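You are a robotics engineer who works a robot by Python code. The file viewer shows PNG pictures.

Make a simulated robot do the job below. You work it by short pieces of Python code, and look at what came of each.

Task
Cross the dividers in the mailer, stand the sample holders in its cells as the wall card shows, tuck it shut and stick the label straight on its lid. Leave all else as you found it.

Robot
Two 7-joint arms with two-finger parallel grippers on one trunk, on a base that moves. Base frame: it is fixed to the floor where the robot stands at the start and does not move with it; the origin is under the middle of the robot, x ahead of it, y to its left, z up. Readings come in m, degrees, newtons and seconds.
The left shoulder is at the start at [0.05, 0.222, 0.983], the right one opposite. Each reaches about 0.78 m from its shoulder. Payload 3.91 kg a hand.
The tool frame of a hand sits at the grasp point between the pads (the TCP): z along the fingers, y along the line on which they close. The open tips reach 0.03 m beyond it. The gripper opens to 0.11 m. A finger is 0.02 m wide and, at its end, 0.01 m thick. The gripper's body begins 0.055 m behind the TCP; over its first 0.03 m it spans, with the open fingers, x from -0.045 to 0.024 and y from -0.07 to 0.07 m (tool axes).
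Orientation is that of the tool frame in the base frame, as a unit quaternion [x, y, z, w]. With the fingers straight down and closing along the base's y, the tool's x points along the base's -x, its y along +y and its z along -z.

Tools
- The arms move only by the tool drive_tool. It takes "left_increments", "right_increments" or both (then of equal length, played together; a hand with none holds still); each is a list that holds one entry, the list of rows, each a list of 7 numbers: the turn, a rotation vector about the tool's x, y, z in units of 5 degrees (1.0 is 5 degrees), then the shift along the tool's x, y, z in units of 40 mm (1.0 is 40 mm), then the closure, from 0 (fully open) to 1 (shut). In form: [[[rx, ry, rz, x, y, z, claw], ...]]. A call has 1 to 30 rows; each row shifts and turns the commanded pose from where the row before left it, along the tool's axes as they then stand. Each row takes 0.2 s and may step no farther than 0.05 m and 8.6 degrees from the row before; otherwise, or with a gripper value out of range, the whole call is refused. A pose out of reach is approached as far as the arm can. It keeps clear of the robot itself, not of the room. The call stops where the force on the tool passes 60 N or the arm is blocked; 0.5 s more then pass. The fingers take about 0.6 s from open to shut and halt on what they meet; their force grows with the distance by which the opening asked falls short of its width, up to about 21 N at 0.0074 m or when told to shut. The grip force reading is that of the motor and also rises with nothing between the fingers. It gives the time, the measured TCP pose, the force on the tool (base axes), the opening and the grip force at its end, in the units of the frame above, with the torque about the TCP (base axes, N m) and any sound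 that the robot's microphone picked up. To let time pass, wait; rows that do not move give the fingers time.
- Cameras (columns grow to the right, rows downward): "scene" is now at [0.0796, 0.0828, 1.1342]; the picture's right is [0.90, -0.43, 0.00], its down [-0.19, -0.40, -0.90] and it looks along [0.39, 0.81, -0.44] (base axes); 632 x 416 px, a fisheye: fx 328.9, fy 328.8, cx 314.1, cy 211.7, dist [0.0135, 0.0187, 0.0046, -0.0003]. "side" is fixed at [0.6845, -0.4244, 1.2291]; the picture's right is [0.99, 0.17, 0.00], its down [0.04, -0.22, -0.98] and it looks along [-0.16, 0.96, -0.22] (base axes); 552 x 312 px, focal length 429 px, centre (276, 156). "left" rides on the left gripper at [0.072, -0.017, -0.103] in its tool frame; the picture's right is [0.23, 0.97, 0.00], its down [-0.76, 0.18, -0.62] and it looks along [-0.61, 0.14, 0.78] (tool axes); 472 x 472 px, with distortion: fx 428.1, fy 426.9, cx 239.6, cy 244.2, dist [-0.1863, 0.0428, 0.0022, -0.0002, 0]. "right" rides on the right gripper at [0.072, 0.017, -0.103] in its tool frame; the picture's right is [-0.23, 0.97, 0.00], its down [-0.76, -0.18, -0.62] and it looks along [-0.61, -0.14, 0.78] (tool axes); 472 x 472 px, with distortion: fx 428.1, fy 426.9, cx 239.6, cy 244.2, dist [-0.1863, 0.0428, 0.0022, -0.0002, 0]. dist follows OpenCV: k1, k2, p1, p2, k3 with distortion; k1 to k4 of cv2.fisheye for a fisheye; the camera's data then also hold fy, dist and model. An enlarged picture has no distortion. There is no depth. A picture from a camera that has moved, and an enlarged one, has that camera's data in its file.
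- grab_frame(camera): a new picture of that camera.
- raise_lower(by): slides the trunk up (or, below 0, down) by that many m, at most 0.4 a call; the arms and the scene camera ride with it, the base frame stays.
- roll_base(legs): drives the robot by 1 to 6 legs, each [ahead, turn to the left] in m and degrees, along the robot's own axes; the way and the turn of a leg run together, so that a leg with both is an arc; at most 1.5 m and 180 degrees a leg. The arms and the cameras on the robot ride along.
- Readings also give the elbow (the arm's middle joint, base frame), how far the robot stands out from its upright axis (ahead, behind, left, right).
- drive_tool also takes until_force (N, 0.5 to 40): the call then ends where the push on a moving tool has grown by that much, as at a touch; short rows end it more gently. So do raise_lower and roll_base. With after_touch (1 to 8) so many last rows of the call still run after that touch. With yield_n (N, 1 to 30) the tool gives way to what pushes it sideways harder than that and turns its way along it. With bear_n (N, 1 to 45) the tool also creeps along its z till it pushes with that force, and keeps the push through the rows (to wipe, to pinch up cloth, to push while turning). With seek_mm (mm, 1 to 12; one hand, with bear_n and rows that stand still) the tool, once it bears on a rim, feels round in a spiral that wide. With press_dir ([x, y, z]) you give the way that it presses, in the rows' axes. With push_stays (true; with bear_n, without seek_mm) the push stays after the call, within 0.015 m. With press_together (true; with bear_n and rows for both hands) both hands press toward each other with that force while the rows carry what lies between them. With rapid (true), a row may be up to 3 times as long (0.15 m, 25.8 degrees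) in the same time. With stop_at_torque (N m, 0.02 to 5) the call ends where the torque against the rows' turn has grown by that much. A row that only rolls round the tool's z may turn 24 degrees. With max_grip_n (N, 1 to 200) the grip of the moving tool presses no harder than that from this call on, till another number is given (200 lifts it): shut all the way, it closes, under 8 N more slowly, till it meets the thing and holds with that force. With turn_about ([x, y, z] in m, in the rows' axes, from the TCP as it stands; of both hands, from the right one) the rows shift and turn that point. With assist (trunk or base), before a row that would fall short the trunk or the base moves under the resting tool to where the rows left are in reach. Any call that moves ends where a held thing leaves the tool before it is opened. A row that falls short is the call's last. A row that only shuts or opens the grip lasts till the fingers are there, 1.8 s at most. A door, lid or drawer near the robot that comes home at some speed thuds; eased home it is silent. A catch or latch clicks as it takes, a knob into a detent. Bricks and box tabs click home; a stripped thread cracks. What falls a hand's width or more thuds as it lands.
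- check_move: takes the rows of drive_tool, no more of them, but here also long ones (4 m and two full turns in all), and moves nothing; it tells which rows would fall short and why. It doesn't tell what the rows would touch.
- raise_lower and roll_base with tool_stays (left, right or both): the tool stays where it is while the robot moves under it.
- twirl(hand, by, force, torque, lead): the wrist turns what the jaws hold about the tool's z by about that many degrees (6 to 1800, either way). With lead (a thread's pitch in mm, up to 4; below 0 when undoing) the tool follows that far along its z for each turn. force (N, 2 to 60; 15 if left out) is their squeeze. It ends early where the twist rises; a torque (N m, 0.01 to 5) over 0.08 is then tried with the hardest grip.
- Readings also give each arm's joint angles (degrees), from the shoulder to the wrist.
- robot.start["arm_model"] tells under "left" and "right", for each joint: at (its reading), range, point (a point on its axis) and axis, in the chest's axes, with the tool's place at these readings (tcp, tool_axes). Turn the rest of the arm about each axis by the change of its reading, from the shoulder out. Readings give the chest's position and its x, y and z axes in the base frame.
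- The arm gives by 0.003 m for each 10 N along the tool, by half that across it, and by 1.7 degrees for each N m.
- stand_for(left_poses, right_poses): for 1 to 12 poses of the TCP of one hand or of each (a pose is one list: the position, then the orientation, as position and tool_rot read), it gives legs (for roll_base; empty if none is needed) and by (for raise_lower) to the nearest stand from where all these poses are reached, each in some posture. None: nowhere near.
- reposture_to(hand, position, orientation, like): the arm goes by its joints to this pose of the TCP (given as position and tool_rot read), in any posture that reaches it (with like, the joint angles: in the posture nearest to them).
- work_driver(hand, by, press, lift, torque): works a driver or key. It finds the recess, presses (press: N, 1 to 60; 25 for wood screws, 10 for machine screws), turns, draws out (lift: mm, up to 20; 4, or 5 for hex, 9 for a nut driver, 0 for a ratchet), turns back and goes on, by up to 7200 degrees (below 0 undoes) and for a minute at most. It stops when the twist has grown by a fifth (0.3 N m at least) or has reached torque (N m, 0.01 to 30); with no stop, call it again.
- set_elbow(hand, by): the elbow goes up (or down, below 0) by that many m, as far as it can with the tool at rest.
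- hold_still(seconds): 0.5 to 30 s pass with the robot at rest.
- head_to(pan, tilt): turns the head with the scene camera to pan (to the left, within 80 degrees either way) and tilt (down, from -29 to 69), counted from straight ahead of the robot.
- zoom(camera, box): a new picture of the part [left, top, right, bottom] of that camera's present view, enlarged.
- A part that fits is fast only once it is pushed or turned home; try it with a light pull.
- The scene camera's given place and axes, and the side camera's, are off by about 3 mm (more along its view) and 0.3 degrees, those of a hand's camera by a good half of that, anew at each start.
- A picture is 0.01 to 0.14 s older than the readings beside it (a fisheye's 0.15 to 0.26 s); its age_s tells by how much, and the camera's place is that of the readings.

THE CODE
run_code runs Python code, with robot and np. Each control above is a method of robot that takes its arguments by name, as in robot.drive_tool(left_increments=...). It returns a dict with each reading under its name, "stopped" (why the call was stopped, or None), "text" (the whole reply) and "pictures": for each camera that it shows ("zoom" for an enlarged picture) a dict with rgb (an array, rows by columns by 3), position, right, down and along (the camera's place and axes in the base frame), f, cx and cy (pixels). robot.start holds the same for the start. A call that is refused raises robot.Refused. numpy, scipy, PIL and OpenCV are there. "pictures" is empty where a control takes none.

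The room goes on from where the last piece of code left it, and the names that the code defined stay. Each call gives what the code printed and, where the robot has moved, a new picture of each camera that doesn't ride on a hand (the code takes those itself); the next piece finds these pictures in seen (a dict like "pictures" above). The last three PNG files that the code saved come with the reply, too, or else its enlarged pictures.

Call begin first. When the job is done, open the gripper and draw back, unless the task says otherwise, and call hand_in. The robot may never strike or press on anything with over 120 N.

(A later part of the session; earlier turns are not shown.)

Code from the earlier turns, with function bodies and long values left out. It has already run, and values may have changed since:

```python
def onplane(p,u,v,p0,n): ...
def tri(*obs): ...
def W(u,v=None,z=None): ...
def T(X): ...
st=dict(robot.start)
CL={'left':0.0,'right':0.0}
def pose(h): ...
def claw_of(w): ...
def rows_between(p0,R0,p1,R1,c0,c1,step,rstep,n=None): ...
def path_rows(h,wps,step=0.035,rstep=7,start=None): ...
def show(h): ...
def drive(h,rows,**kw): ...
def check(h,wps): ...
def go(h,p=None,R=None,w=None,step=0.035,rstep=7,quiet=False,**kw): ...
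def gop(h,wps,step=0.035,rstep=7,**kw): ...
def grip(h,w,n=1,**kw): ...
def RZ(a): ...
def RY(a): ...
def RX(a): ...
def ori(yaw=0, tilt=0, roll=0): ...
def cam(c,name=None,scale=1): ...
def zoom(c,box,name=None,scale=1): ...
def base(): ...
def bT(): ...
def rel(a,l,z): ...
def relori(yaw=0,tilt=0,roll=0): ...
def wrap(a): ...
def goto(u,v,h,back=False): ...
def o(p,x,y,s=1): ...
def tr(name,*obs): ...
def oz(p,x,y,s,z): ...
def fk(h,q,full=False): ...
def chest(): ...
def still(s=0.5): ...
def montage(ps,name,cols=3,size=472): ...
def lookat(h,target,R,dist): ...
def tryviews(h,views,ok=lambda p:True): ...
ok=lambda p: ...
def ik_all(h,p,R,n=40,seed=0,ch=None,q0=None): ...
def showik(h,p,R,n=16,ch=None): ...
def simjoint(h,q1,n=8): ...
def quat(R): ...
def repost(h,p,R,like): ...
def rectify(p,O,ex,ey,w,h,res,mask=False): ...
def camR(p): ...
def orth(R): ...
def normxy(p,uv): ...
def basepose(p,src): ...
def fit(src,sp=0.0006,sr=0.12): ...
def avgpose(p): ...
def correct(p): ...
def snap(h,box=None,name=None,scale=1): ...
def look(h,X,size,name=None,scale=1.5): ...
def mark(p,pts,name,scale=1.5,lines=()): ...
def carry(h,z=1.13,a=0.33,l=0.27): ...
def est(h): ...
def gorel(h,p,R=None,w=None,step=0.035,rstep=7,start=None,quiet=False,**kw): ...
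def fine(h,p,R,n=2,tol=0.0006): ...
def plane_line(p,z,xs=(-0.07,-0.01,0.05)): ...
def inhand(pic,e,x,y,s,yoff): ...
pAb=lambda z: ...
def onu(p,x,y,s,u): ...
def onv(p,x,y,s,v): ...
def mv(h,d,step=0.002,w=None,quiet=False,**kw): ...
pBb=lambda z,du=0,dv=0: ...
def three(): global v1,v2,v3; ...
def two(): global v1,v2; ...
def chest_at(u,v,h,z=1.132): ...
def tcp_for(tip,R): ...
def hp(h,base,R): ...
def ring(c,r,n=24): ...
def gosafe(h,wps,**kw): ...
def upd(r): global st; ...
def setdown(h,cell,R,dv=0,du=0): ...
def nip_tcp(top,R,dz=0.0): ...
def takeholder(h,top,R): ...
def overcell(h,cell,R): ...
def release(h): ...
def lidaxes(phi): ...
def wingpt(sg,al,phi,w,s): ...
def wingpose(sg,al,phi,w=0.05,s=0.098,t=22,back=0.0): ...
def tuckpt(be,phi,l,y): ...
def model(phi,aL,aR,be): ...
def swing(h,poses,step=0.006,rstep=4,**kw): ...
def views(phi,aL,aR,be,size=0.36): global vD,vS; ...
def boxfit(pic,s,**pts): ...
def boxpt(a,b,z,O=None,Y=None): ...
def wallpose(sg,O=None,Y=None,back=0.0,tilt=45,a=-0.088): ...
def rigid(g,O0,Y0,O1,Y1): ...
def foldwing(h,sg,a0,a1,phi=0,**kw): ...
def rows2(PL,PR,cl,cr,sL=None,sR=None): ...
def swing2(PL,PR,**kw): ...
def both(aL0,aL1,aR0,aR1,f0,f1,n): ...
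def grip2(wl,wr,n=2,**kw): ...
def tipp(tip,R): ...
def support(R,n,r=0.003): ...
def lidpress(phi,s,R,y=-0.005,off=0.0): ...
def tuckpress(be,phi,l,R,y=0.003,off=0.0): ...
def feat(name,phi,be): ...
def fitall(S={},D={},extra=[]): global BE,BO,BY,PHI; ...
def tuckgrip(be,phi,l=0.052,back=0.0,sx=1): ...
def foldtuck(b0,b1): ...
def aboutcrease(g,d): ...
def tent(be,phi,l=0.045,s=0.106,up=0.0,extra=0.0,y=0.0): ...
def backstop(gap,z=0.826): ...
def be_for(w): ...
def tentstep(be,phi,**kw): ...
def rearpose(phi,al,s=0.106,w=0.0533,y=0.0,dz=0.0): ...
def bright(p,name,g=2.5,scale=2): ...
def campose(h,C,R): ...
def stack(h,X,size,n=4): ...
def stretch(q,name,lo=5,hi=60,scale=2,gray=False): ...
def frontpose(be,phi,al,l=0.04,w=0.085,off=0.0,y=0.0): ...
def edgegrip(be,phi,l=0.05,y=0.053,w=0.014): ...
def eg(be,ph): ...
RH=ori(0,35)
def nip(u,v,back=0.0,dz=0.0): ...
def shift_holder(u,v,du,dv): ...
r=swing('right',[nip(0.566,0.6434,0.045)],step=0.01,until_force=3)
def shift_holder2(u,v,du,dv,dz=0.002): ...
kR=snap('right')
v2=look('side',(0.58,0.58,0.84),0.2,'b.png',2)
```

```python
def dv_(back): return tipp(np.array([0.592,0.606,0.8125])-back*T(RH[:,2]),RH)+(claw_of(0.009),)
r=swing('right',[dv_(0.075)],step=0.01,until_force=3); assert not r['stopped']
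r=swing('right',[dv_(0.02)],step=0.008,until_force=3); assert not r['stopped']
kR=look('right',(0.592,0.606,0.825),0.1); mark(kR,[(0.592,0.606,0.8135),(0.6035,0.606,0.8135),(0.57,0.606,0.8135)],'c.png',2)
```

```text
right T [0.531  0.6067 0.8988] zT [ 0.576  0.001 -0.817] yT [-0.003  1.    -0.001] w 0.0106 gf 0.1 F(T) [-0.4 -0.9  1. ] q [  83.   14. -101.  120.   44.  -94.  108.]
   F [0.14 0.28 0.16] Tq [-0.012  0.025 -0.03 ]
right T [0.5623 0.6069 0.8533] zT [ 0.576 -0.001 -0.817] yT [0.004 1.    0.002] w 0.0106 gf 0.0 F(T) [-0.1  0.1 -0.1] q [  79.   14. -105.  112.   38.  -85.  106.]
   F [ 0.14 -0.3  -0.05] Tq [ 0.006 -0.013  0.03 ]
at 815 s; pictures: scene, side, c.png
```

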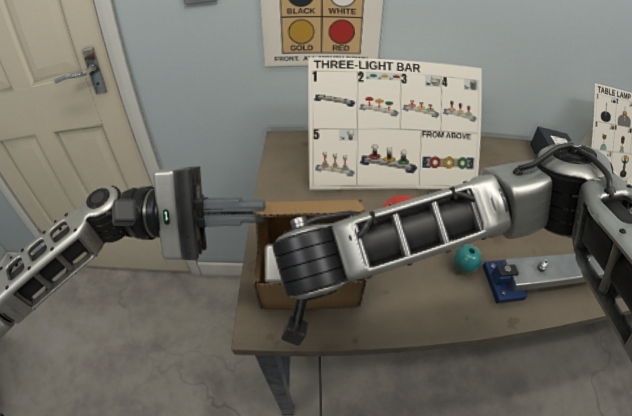

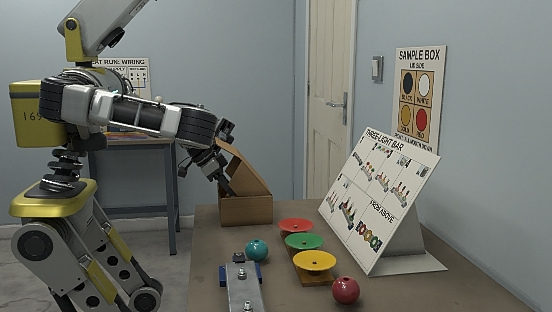

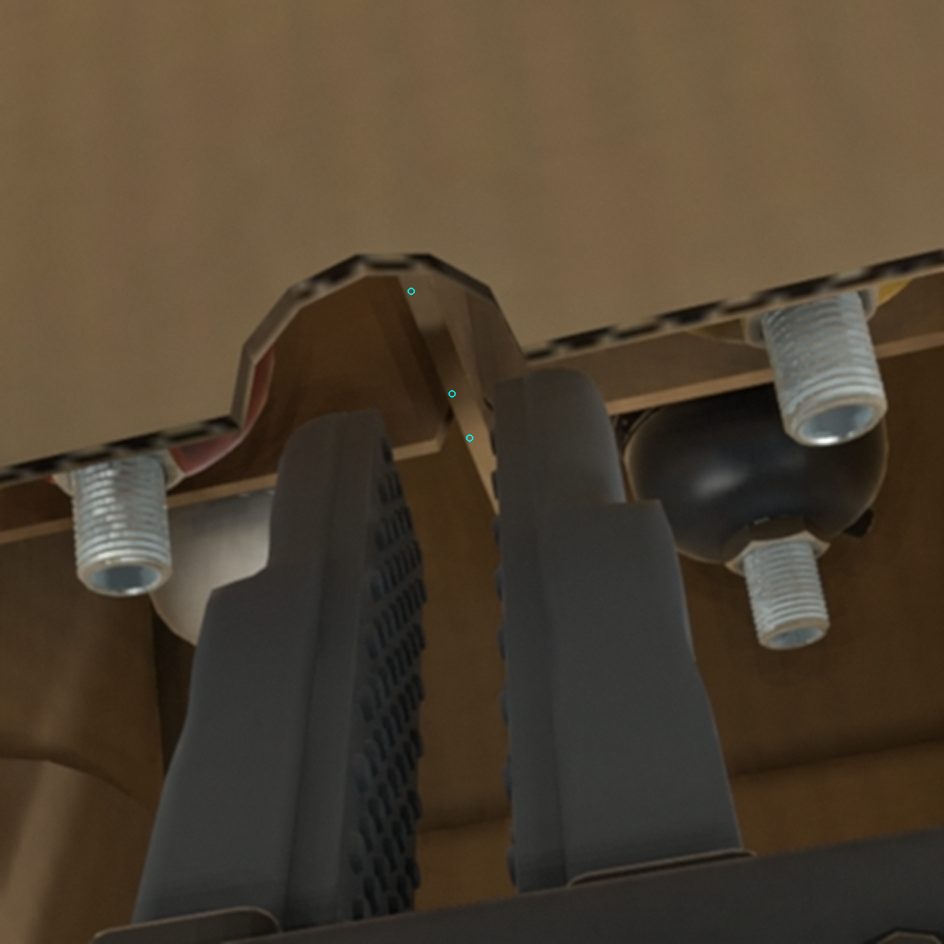

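```python
def dv_(back): return tipp(np.array([0.591,0.6072,0.8130])-back*T(RH[:,2]),RH)+(CL['right'],)
r=swing('right',[dv_(0.0)],step=0.004,until_force=3); assert not r['stopped']
drive('right',[[0,0,0,0,0,0,1.0]],max_grip_n=10); still(); show('right'); p0=est('right')[0]
mv('right',(0.003,0,0.0),step=0.0015,until_force=4); still()
print('moved',T(est('right')[0]-p0).round(4),'F',T(st['right_mean force']).round(1))
grip('right',0.0095,2)
p,R=pose('right'); swing('right',[(p-0.02*R[:,2],R)],step=0.005); swing('right',[(p-0.075*R[:,2],R)],step=0.01)
wps=[(W((0.52,0.48,0.905)),ori(5,33)),(W((0.54,0.44,0.92)),ori(20,25)),(W((0.56,0.42,0.96)),ori(60,10),claw_of(0.1)),(campose('right',(0.545,0.39,1.075),ori(90,3)),ori(90,3))]
gosafe('right',wps,step=0.025,rstep=7); still()
q=stack('right',(0.56,0.61,0.80),0.14,2); IN3=q; stretch(q,'c.png',0,110)
sI=look('scene',(0.60,0.61,0.82),0.2); stretch(sI,'a.png',0,150,1.6)
```

```text
right T [0.573  0.6068 0.8377] zT [ 0.568  0.    -0.823] yT [0.004 1.    0.003] w 0.0106 gf 0.0 F(T) [-0.  -1.   0.2] q [  77.   14. -106.  108.   37.  -82.  104.]
   F [0.37 0.04 0.5 ] Tq [ 0.007  0.019 -0.02 ]
right T [0.5738 0.6067 0.8378] zT [ 0.568  0.    -0.823] yT [0.004 1.    0.003] w 0.002 gf 9.9 F(T) [ 0.3  0.2 -0.5] q [  77.   14. -106.  108.   37.  -82.  104.]
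right T [0.5778 0.6059 0.8374] zT [ 0.569  0.001 -0.822] yT [0.003 1.    0.002] w 0.002 gf 9.5 F(T) [-0.1  0.  -0.3] q [  78.   14. -106.  107.   37.  -82.  103.]
moved [ 0.0041 -0.0003  0.    ] F [-0.3  0.2  0. ]
right T [0.5779 0.6059 0.8375] zT [ 0.569  0.001 -0.822] yT [0.003 1.    0.002] w 0.011 gf 0.0 F(T) [-0.3 -0.4  0.3] q [  78.   14. -106.  107.   37.  -82.  103.]
right T [0.5657 0.605  0.8531] zT [ 0.569  0.001 -0.822] yT [0.003 1.    0.002] w 0.01 gf 0.0 F(T) [-0.4  0.4  1.1] q [  80.   15. -106.  111.   40.  -85.  105.]
   F [-0.25  0.33 -0.14] Tq [-0.019 -0.025 -0.01 ]
right T [0.5336 0.606  0.8996] zT [ 0.569  0.001 -0.822] yT [0.003 1.    0.002] w 0.01 gf 0.1 F(T) [-0.5  0.2 -0.2] q [  83.   14. -101.  120.   45.  -93.  108.]
   F [-0.14  0.31  0.08] Tq [ 0.007  0.019 -0.01 ]
right T [0.5633 0.4675 0.9754] zT [ 0.002  0.048 -0.999] yT [-1.    -0.007 -0.003] w 0.0995 gf 0.2 F(T) [ 0.  -0.9 -0.1] q [ 102.   41. -100.  109.   99.  -82.  -24.]
at 829 s; pictures: scene, side, c.png, a.png
```

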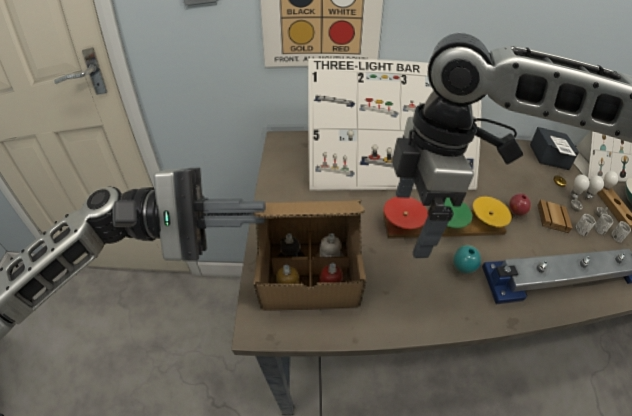

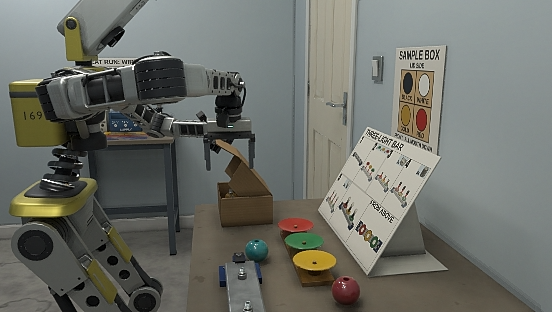

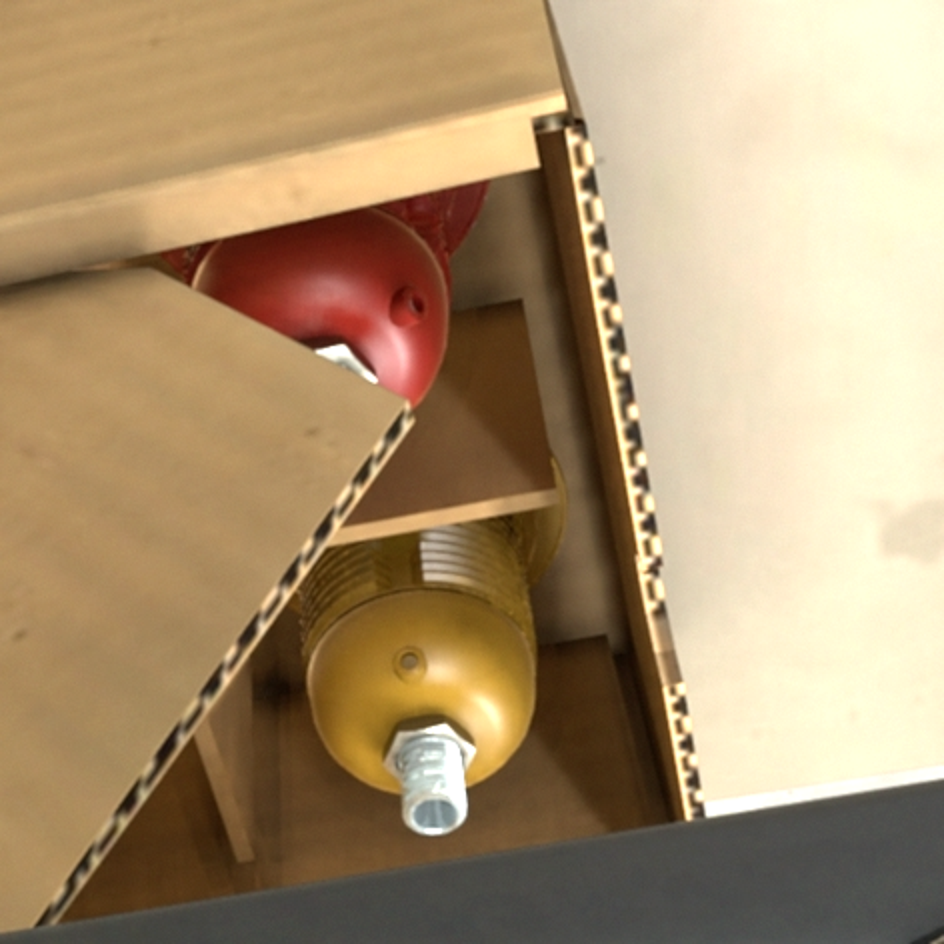

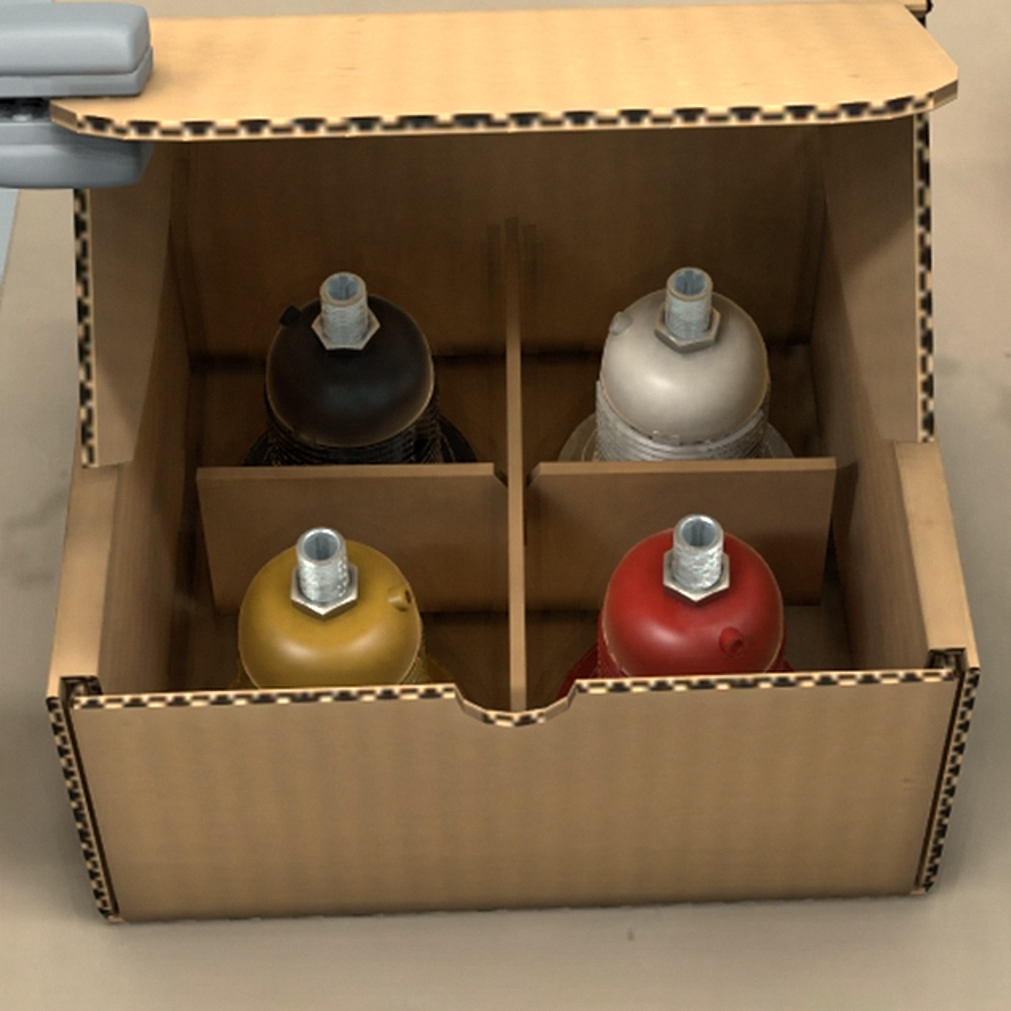

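```python
print('rim inner',[oz(IN3,x,y,2,0.844).round(4) for x,y in[(566,127),(683,820)]],'div end',oz(IN3,557,495,2,0.8135).round(4),'gold ring',oz(IN3,567,505,2,0.766).round(4),'red ring',oz(IN3,488,182,2,0.766).round(4))
p,R=pose('right')
gosafe('right',[(W((0.66,0.44,0.99)),ori(100,30),1.0)],step=0.03,rstep=6,max_grip_n=200)
for be,ph in ((30,39),(42,42),(55,45),(68,49),(80,52),(90,54),(97,54.5)):
    r=swing('left',[eg(be,ph)],step=0.004,rstep=2)
    if r['stopped'] or np.linalg.norm(st['left_mean force'])>5: break
v2=look('side',(0.58,0.58,0.88),0.3); mark(v2,[],'b.png',2,model(ph,90,90,be))
```

```text
rim inner [array([0.5379, 0.527 , 0.844 ]), array([0.5361, 0.6458, 0.844 ])] div end [0.5459 0.6055 0.8135] gold ring [0.5443 0.6472 0.766 ] red ring [0.5479 0.5801 0.766 ]
right T [0.6598 0.4386 0.9917] zT [-0.08   0.497 -0.864] yT [-0.986 -0.165 -0.004] w 0.0 gf 16.9 F(T) [0.6 0.6 0.8] q [ 91.  42. -87.  78. 117. -80. -66.]
left T [0.5447 0.6923 0.9719] zT [ 0.014 -1.     0.   ] yT [-0.363 -0.005 -0.932] w 0.0022 gf 12.7 F(T) [-0.1  0.3  0.3] q [ 26.  50. -40. 108. 141. -50.  27.]
   F [-0.19  0.32  0.42] Tq [ 0.025 -0.019 -0.03 ]
left T [0.5364 0.6895 0.9538] zT [ 0.022 -1.     0.001] yT [-0.109 -0.003 -0.994] w 0.0022 gf 13.3 F(T) [0.5 0.5 0.1] q [ 21.  48. -36. 108. 138. -52.  11.]
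   F [-0.07 -0.3   0.16] Tq [ 0.026  0.044 -0.04 ]
left T [0.5293 0.6909 0.9348] zT [ 0.014 -1.    -0.004] yT [ 0.175  0.006 -0.985] w 0.0023 gf 12.7 F(T) [ 0.9 -0.1 -1.8] q [ 17.  46. -34. 106. 135. -54.  -6.]
   F [ 0.2   0.23 -0.64] Tq [0.086 0.097 0.06 ]
left T [0.5309 0.6907 0.9132] zT [ 0.017 -1.     0.005] yT [ 0.453  0.004 -0.891] w 0.0023 gf 12.9 F(T) [-0.4 -0.8 -0.2] q [ 13.  42. -30. 103. 132. -57. -24.]
   F [-0.5  -0.19 -0.2 ] Tq [ 0.14   0.068 -0.07 ]
left T [0.531  0.6907 0.8977] zT [ 0.024 -1.    -0.001] yT [ 0.667  0.017 -0.745] w 0.0023 gf 13.0 F(T) [ 1.1  0.4 -1.4] q [ 11.  39. -28. 101. 129. -59. -40.]
   F [ 0.13  0.27 -0.48] Tq [ 0.105  0.091 -0.01 ]
left T [0.537  0.6896 0.8863] zT [ 0.019 -1.    -0.005] yT [ 0.809  0.018 -0.587] w 0.0023 gf 13.2 F(T) [-0.4  0.   0.3] q [ 11.  36. -27.  97. 127. -62. -53.]
   F [ 0.2   0.21 -0.08] Tq [0.045 0.101 0.03 ]
left T [0.5436 0.6912 0.8796] zT [ 0.017 -1.     0.005] yT [ 0.881  0.012 -0.472] w 0.0023 gf 13.1 F(T) [ 0.1 -0.8 -0.6] q [ 11.  34. -25.  95. 126. -65. -61.]
   F [-0.15  0.22 -0.36] Tq [0.219 0.115 0.   ]
at 847 s; pictures: scene, side, b.png
```

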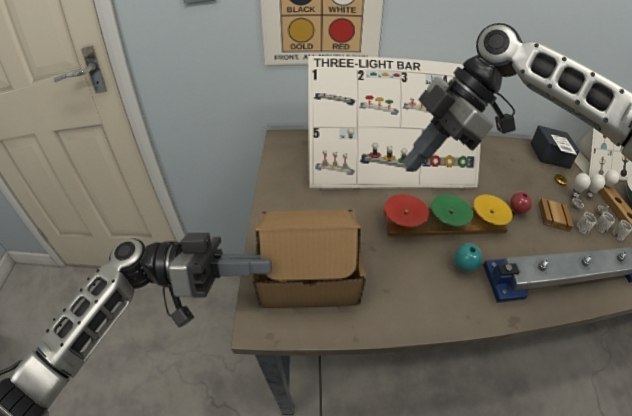

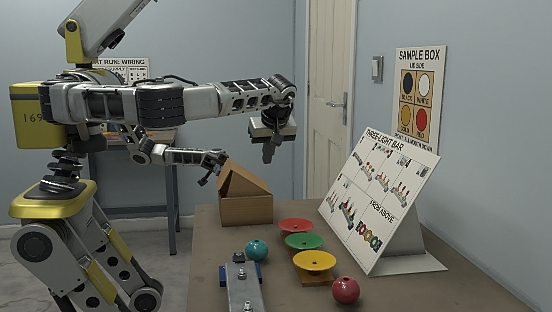

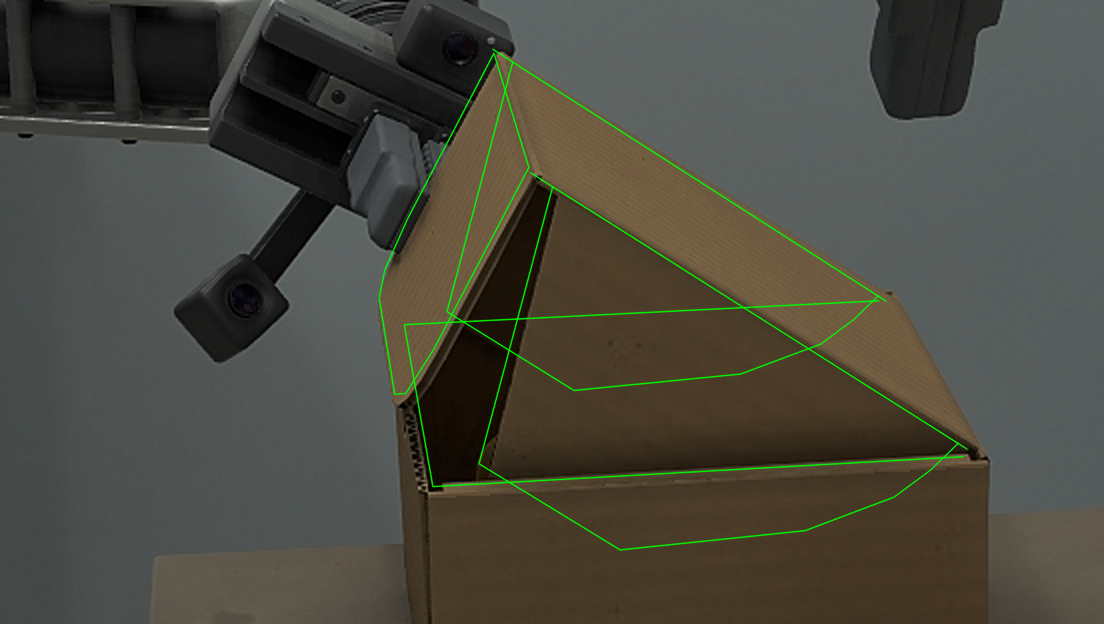

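```python
r=swing('left',[eg(88,51),eg(80,48)],step=0.004,rstep=2)
grip('left',0.014,2,max_grip_n=200); still()
p,R=pose('left'); r=swing('left',[(p-0.045*R[:,2],R)],step=0.006)
vS=look('scene',(0.6,0.62,0.88),0.3); mark(vS,[],'a.png',1.6,model(45,90,90,76))
v2=look('side',(0.58,0.58,0.88),0.3); mark(v2,[],'b.png',2,model(45,90,90,76))
```

```text
left T [0.5337 0.6908 0.9075] zT [ 0.018 -1.     0.   ] yT [ 0.623  0.011 -0.782] w 0.0023 gf 13.0 F(T) [ 0.5 -0.6  0.1] q [ 13.  40. -29. 102. 130. -59. -36.]
   F [ 0.03 -0.07 -0.65] Tq [0.086 0.097 0.07 ]
left T [0.5333 0.69   0.9076] zT [ 0.018 -1.     0.   ] yT [ 0.623  0.011 -0.782] w 0.0146 gf 0.1 F(T) [-1.4 -0.7  0.5] q [ 13.  40. -29. 102. 130. -58. -36.]
left T [0.534  0.7344 0.9061] zT [ 0.019 -1.    -0.   ] yT [ 0.62   0.012 -0.784] w 0.0142 gf 0.0 F(T) [ 0.1 -0.6  0.2] q [ 10.  44. -24. 100. 134. -64. -38.]
   F [-0.45 -0.25  0.01] Tq [-0.006  0.013 -0.01 ]
at 854 s; pictures: scene, side, a.png, b.png
```

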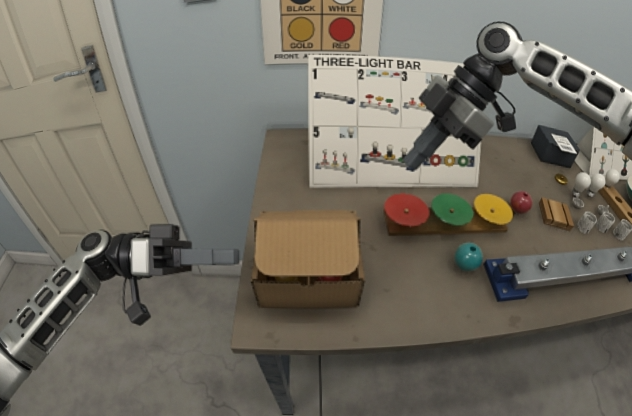

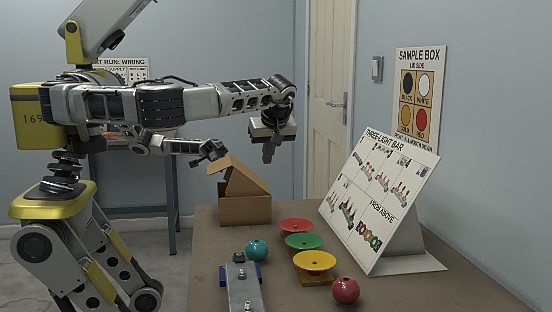

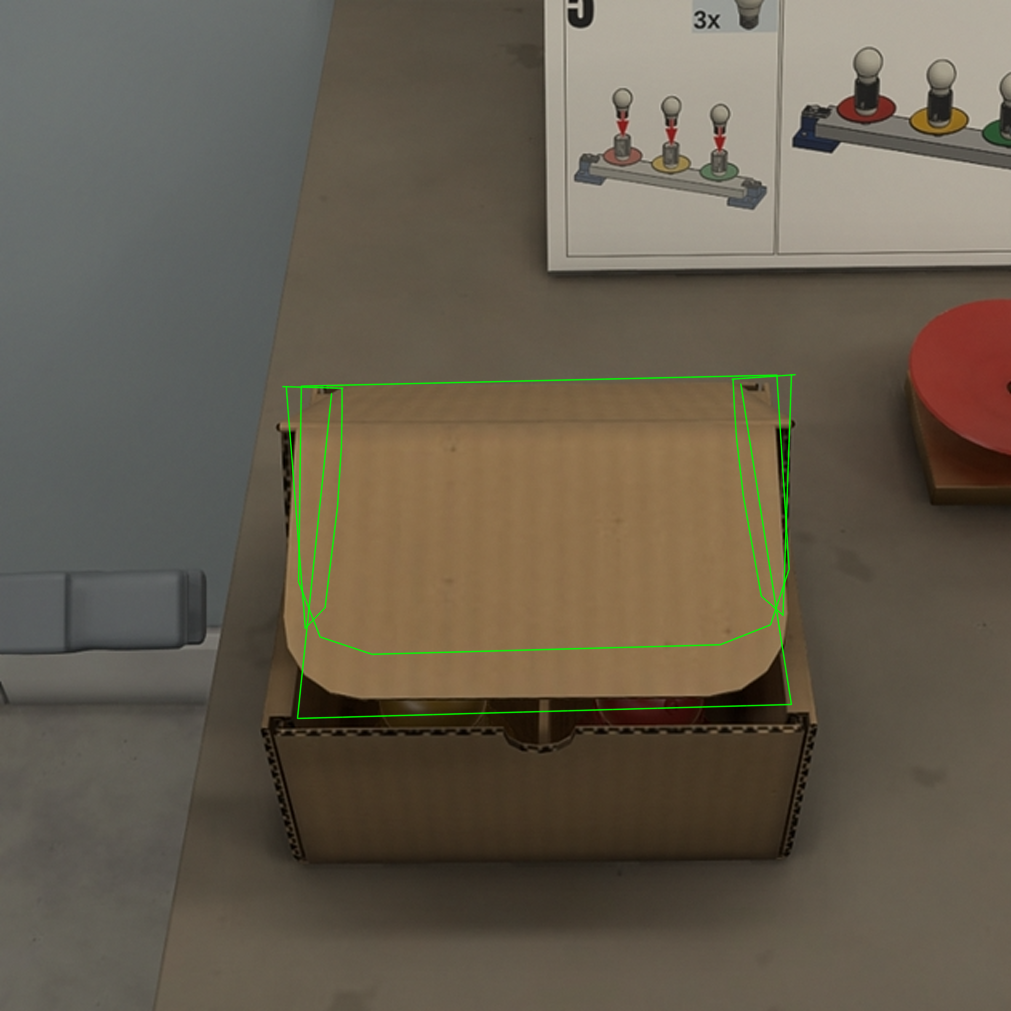

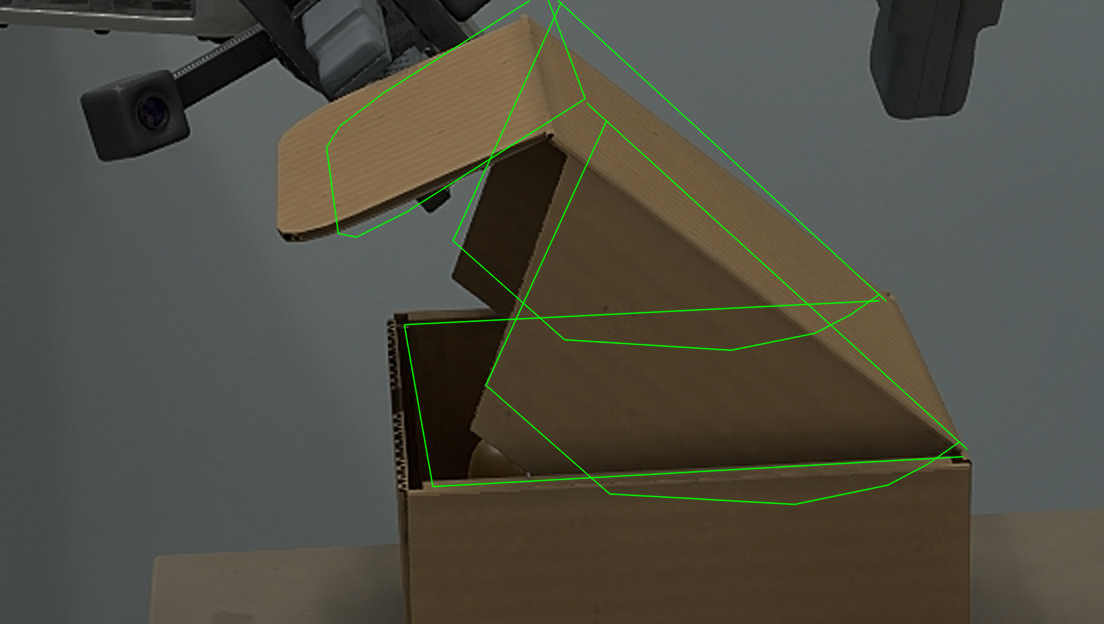

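```python
BO,BY=boxfit(vS,1.6,FLo=(262,731),FRo=(817,724))
print(onv(v2,410,492,2,BO[1]-0.0845).round(4), onv(v2,970,463,2,BO[1]-0.0845).round(4))
BO[2]=0.845
mark(v2,[],'b.png',2,model(49.7,90,90,62))
pb,Rb=backstop(0.008)
wps=[(pb+W((0.012,-0.06,0.10)),Rb),(pb+W((0.006,-0.005,0.03)),Rb)]
gosafe('right',wps,step=0.03,rstep=6); r=swing('right',[(pb,Rb)],until_force=4); r=swing('right',[backstop(0.001)],step=0.002,until_force=3)
t0=tent(62,49.7,up=0.05,extra=0.012)
p,R=pose('left')
wl=[(p+W((0,0.01,0.04)),R),(W((0.55,0.73,0.99)),ori(-90,40),t0[2]),t0]
print(check('left',wl), [round(0.11*(1-tent(b,50)[2]),4) for b in (62,70,80,90,100,108,112)])
```

```text
box hinge mid [0.6815 0.6092] yaw -0.1 centre [0.6075 0.6093] res mm [0.1 0.1]
[0.5354 0.5247 0.8447] [0.6828 0.5247 0.8448]
right T [0.7135 0.5896 0.8727] zT [-0.215  0.501 -0.838] yT [-0.92  -0.393  0.001] w 0.0 gf 16.6 F(T) [0.5 0.5 0.3] q [ 79.   3. -87.  30. 116. -81. -92.]
right T [0.7096 0.5913 0.846 ] zT [-0.215  0.501 -0.838] yT [-0.919 -0.395  0.   ] w 0.0 gf 16.3 F(T) [ 0.8 -0.2 -0.1] q [ 76.   1. -87.  27. 115. -80. -94.]
   F [-0.01 -0.26  0.08] Tq [ 0.048  0.015 -0.03 ]
right T [0.703  0.5942 0.8464] zT [-0.215  0.501 -0.838] yT [-0.92  -0.393  0.001] w 0.0 gf 16.7 F(T) [ 0.9 -0.1 -0.4] q [ 78.   5. -92.  34. 119. -77. -91.]
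   F [-0.12 -0.13  0.05] Tq [0.    0.032 0.   ]
every row is in reach [0.07, 0.0672, 0.0632, 0.0587, 0.0538, 0.0496, 0.0475]
at 860 s; pictures: scene, side, b.png
```

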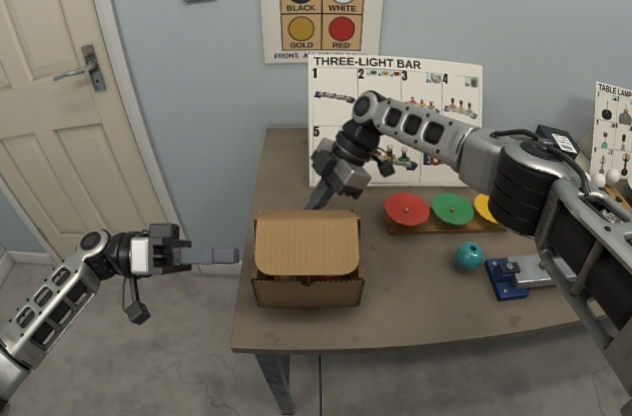

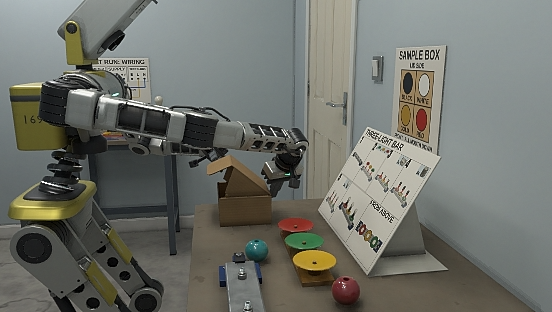

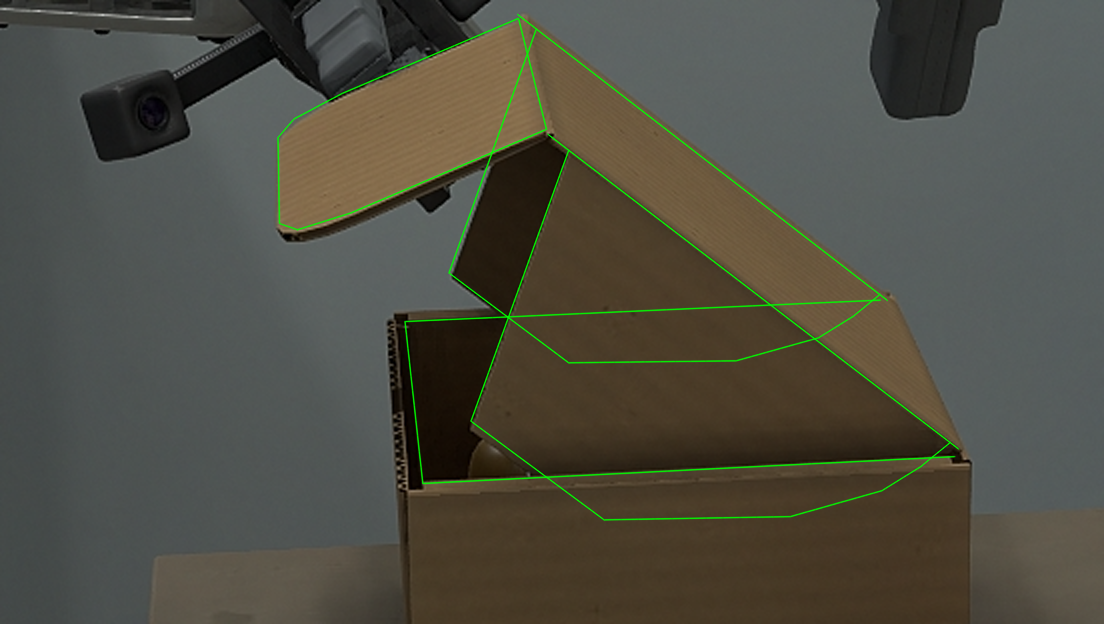

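```python
BO=np.array([0.6825,0.6095,0.845]); BY=0.0
gosafe('left',wl,step=0.025,rstep=7)
r=swing('left',[tent(62,49.7,up=0.0,extra=0.008)],step=0.006,until_force=3); assert not r['stopped']
for k in (1,2,3):
    BE=be_for(0.0702-0.0034*k); tentstep(BE,49.7)
v2=look('side',(0.58,0.58,0.88),0.3); mark(v2,[],'b.png',2,model(49.7,90,90,BE))
```

```text
left T [0.5716 0.6118 0.9972] zT [-0.096  0.001 -0.995] yT [ 0.995 -0.005 -0.096] w 0.0822 gf 0.0 F(T) [ 1.1 -0.1  0.4] q [  86.   13.  -75.   88.   92. -105.  -14.]
left T [0.5711 0.6084 0.9479] zT [-0.09  -0.    -0.996] yT [ 0.996 -0.005 -0.09 ] w 0.0781 gf 0.2 F(T) [ 1.6 -0.6 -0.3] q [ 85.  14. -82.  89.  90. -98. -14.]
   F [-0.32  0.35  0.02] Tq [ 0.044 -0.026  0.03 ]
be 70.9 phi 49.7 w 0.0674 gf 0.6 FL [-0.7 -0.4  0.6] FR [-0.  -0.4  0. ]
be 79.4 phi 49.7 w 0.0637 gf 0.3 FL [-1.2  0.1  0.6] FR [ 0.7 -0.2  0.2]
be 87.2 phi 49.7 w 0.0599 gf 1.0 FL [-2.3 -0.2  0.9] FR [ 1.1 -0.1 -0.2]
at 870 s; pictures: scene, side, b.png
```

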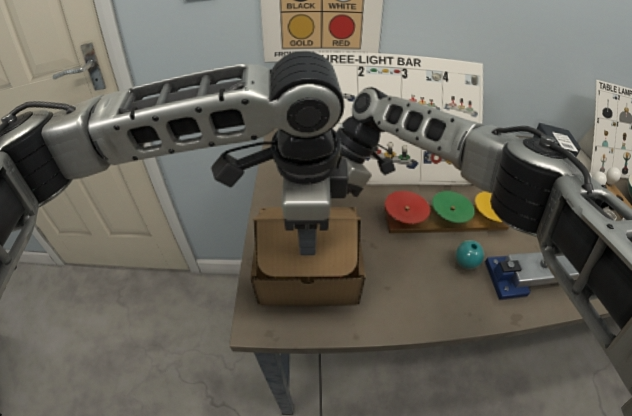

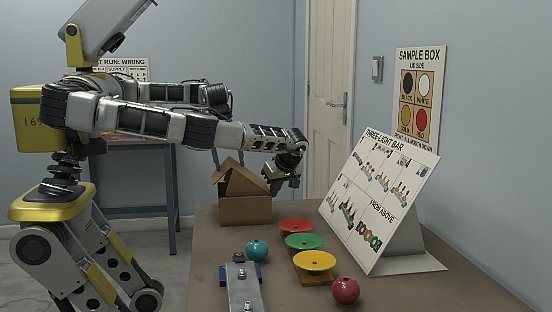

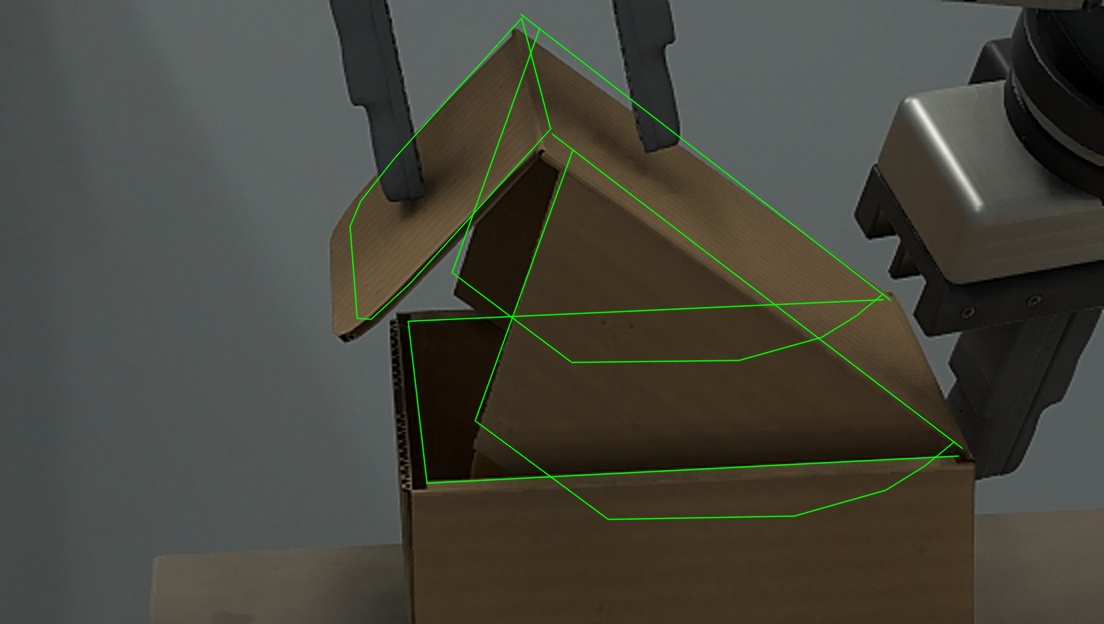

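```python
for k in (4,5,6):
    BE=be_for(0.0702-0.0034*k); tentstep(BE,51)
v2=look('side',(0.58,0.58,0.88),0.3); mark(v2,[],'b.png',2,model(51,90,90,BE))
```

```text
be 94.4 phi 51.0 w 0.0573 gf 0.4 FL [-1.3 -1.   0.5] FR [ 2.3  0.1 -0. ]
be 101.2 phi 51.0 w 0.0538 gf 1.0 FL [-2.4 -0.4  1.2] FR [ 2.6  0.2 -0.5]
be 107.7 phi 51.0 w 0.0501 gf 1.1 FL [-2.8  0.   0.2] FR [ 2.5 -0.2 -0.2]
at 874 s; pictures: scene, side, b.png
```

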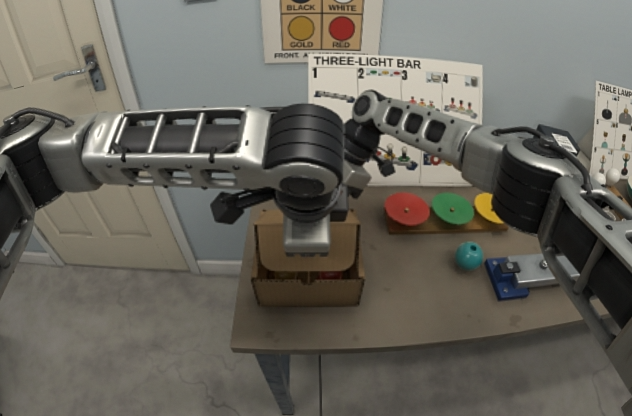

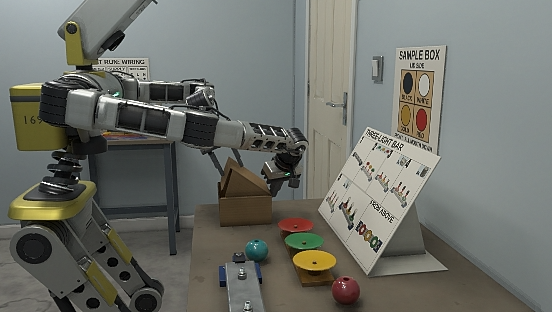

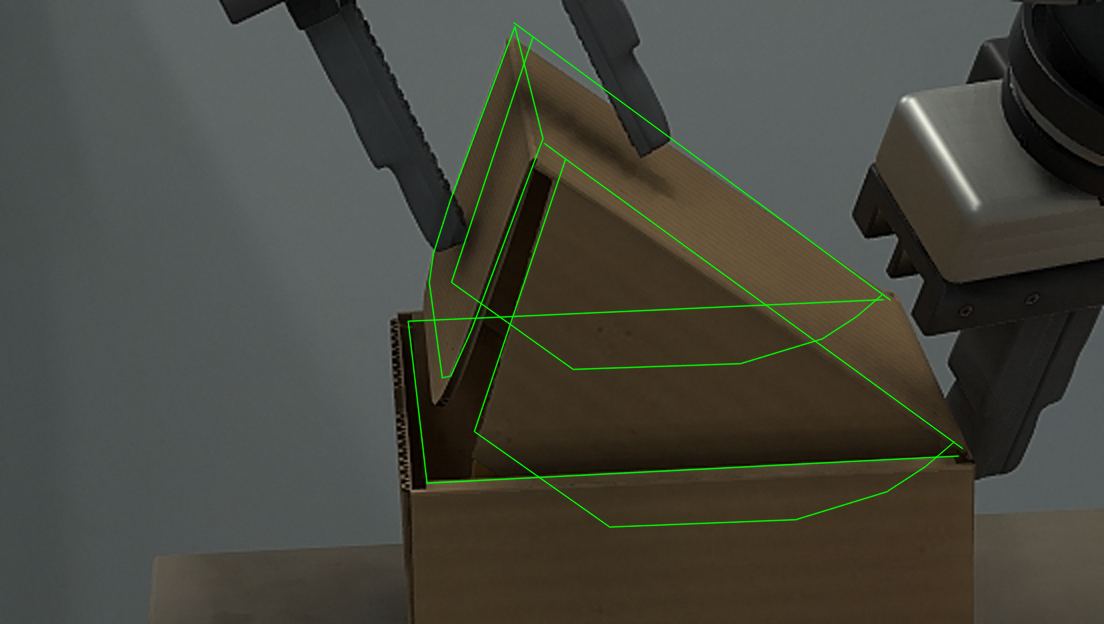

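```python
for ph in (54,57,60,63,65): tentstep(BE,ph)
v2=look('side',(0.58,0.58,0.87),0.28); mark(v2,[],'b.png',2,model(65,90,90,BE))
```

```text
be 107.7 phi 54.0 w 0.0505 gf 0.8 FL [-2.1  0.4  1.3] FR [ 2.5  0.1 -0. ]
be 107.7 phi 57.0 w 0.051 gf 1.4 FL [-2.5 -0.1  0.1] FR [ 1.1 -0.1  0.3]
be 107.7 phi 60.0 w 0.0507 gf 1.2 FL [-1.3  0.   0.7] FR [ 1.2  0.  -0.1]
be 107.7 phi 63.0 w 0.0507 gf 0.5 FL [-1.3  0.2  0. ] FR [ 0.9 -0.2  0.3]
be 107.7 phi 65.0 w 0.0502 gf 0.5 FL [-1.5  0.4  0.5] FR [0.6 0.2 0.4]
at 881 s; pictures: scene, side, b.png
```

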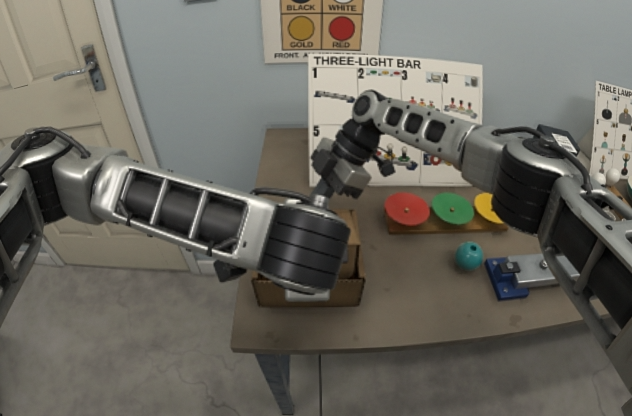

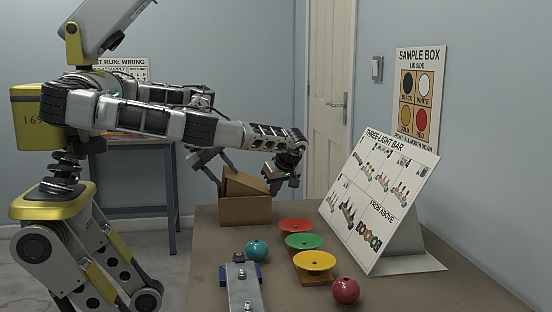

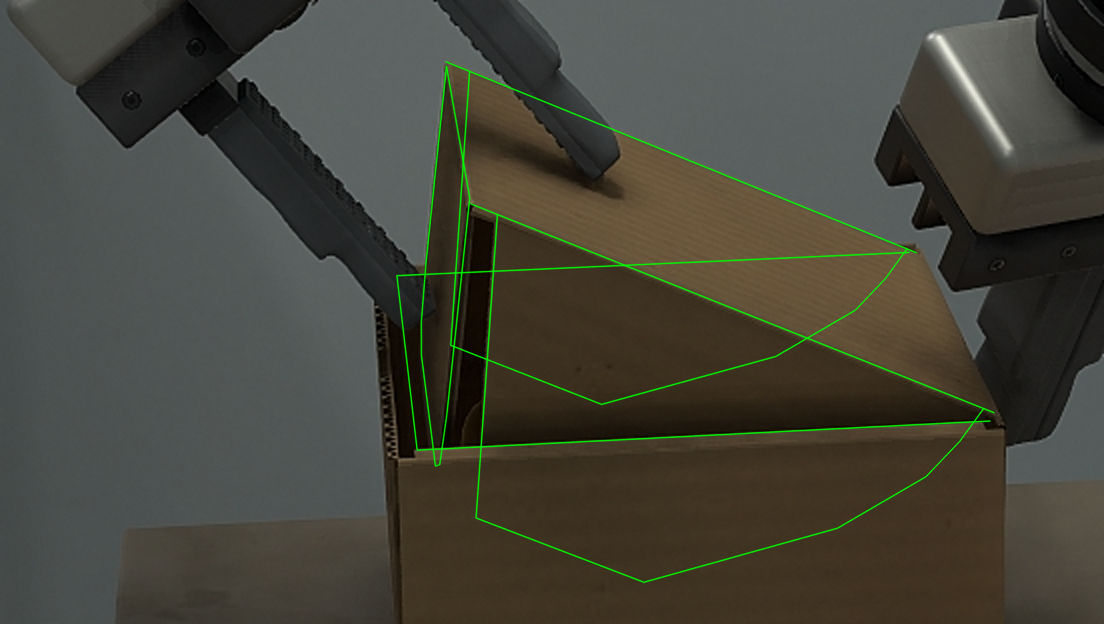

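```python
p,R=est('left'); zT=T(R[:,2]); al0=np.degrees(np.arctan2(zT[0],-zT[2])); wl_=st['left_grip_width']
ps=[rearpose(65+(al0-a)/al0*3,a,w=wl_) for a in np.linspace(al0,0,9)[1:]]
r=swing('left',ps)
for ph in (71,74,77,80,83):
    r=swing('left',[rearpose(ph,0,w=wl_)],step=0.004,until_force=6); print(ph,r['stopped'],T(st['right_mean force']).round(1))
    if r['stopped'] or np.linalg.norm(st['left_mean force'])>6: break
v2=look('side',(0.60,0.58,0.86),0.28); mark(v2,[],'b.png',2,model(ph,90,90,93)[-3:])
```

```text
left T [0.5615 0.6096 0.9162] zT [ 0.008 -0.004 -1.   ] yT [1.    0.004 0.008] w 0.0499 gf 0.2 F(T) [-0.3  0.2  1.4] q [ 82.  16. -85.  96.  82. -93. -10.]
   F [0.26 0.4  1.33] Tq [-0.02  -0.057  0.01 ]
left T [0.5591 0.6101 0.9102] zT [ 0.     0.003 -1.   ] yT [1.    0.004 0.   ] w 0.0503 gf 0.5 F(T) [1.9 0.2 1.2] q [ 81.  16. -86.  97.  81. -93.  -9.]
   F [ 1.23 -0.37  1.51] Tq [-0.029 -0.085 -0.03 ]
71 None [-0.2  0.2  0.4]
left T [0.5555 0.6092 0.9042] zT [-0.001  0.004 -1.   ] yT [ 1.     0.002 -0.001] w 0.0498 gf 0.3 F(T) [ 1.  -0.1  0.4] q [ 80.  16. -86.  97.  81. -93.  -9.]
   F [0.27 0.13 0.93] Tq [-0.032  0.     0.   ]
74 None [-0.1 -0.2  0.2]
left T [0.5544 0.6098 0.9002] zT [ 0.     0.003 -1.   ] yT [ 1.    -0.006  0.   ] w 0.0499 gf 0.0 F(T) [-0.4 -0.3  2.3] q [ 80.  16. -86.  97.  80. -92.  -9.]
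   F [-0.06 -0.71  2.03] Tq [-0.038 -0.019 -0.05 ]
77 None [-0.1  0.1 -0. ]
left T [0.5534 0.6096 0.8948] zT [-0.007 -0.005 -1.   ] yT [ 1.     0.002 -0.007] w 0.0499 gf 0.1 F(T) [-0.8 -1.   1.2] q [ 79.  16. -86.  97.  80. -91.  -9.]
   F [-0.55 -0.    1.38] Tq [-0.022 -0.003  0.01 ]
80 None [ 0.3 -0.2  0.1]
left T [0.553  0.6096 0.889 ] zT [ 0.005 -0.007 -1.   ] yT [1.    0.001 0.005] w 0.0498 gf 0.0 F(T) [0.  0.1 1.2] q [ 79.  16. -87.  97.  79. -91.  -9.]
   F [-0.66  0.11  1.11] Tq [0.   0.   0.01]
83 None [ 0.1 -0.1  0. ]
at 892 s; pictures: scene, side, b.png
```

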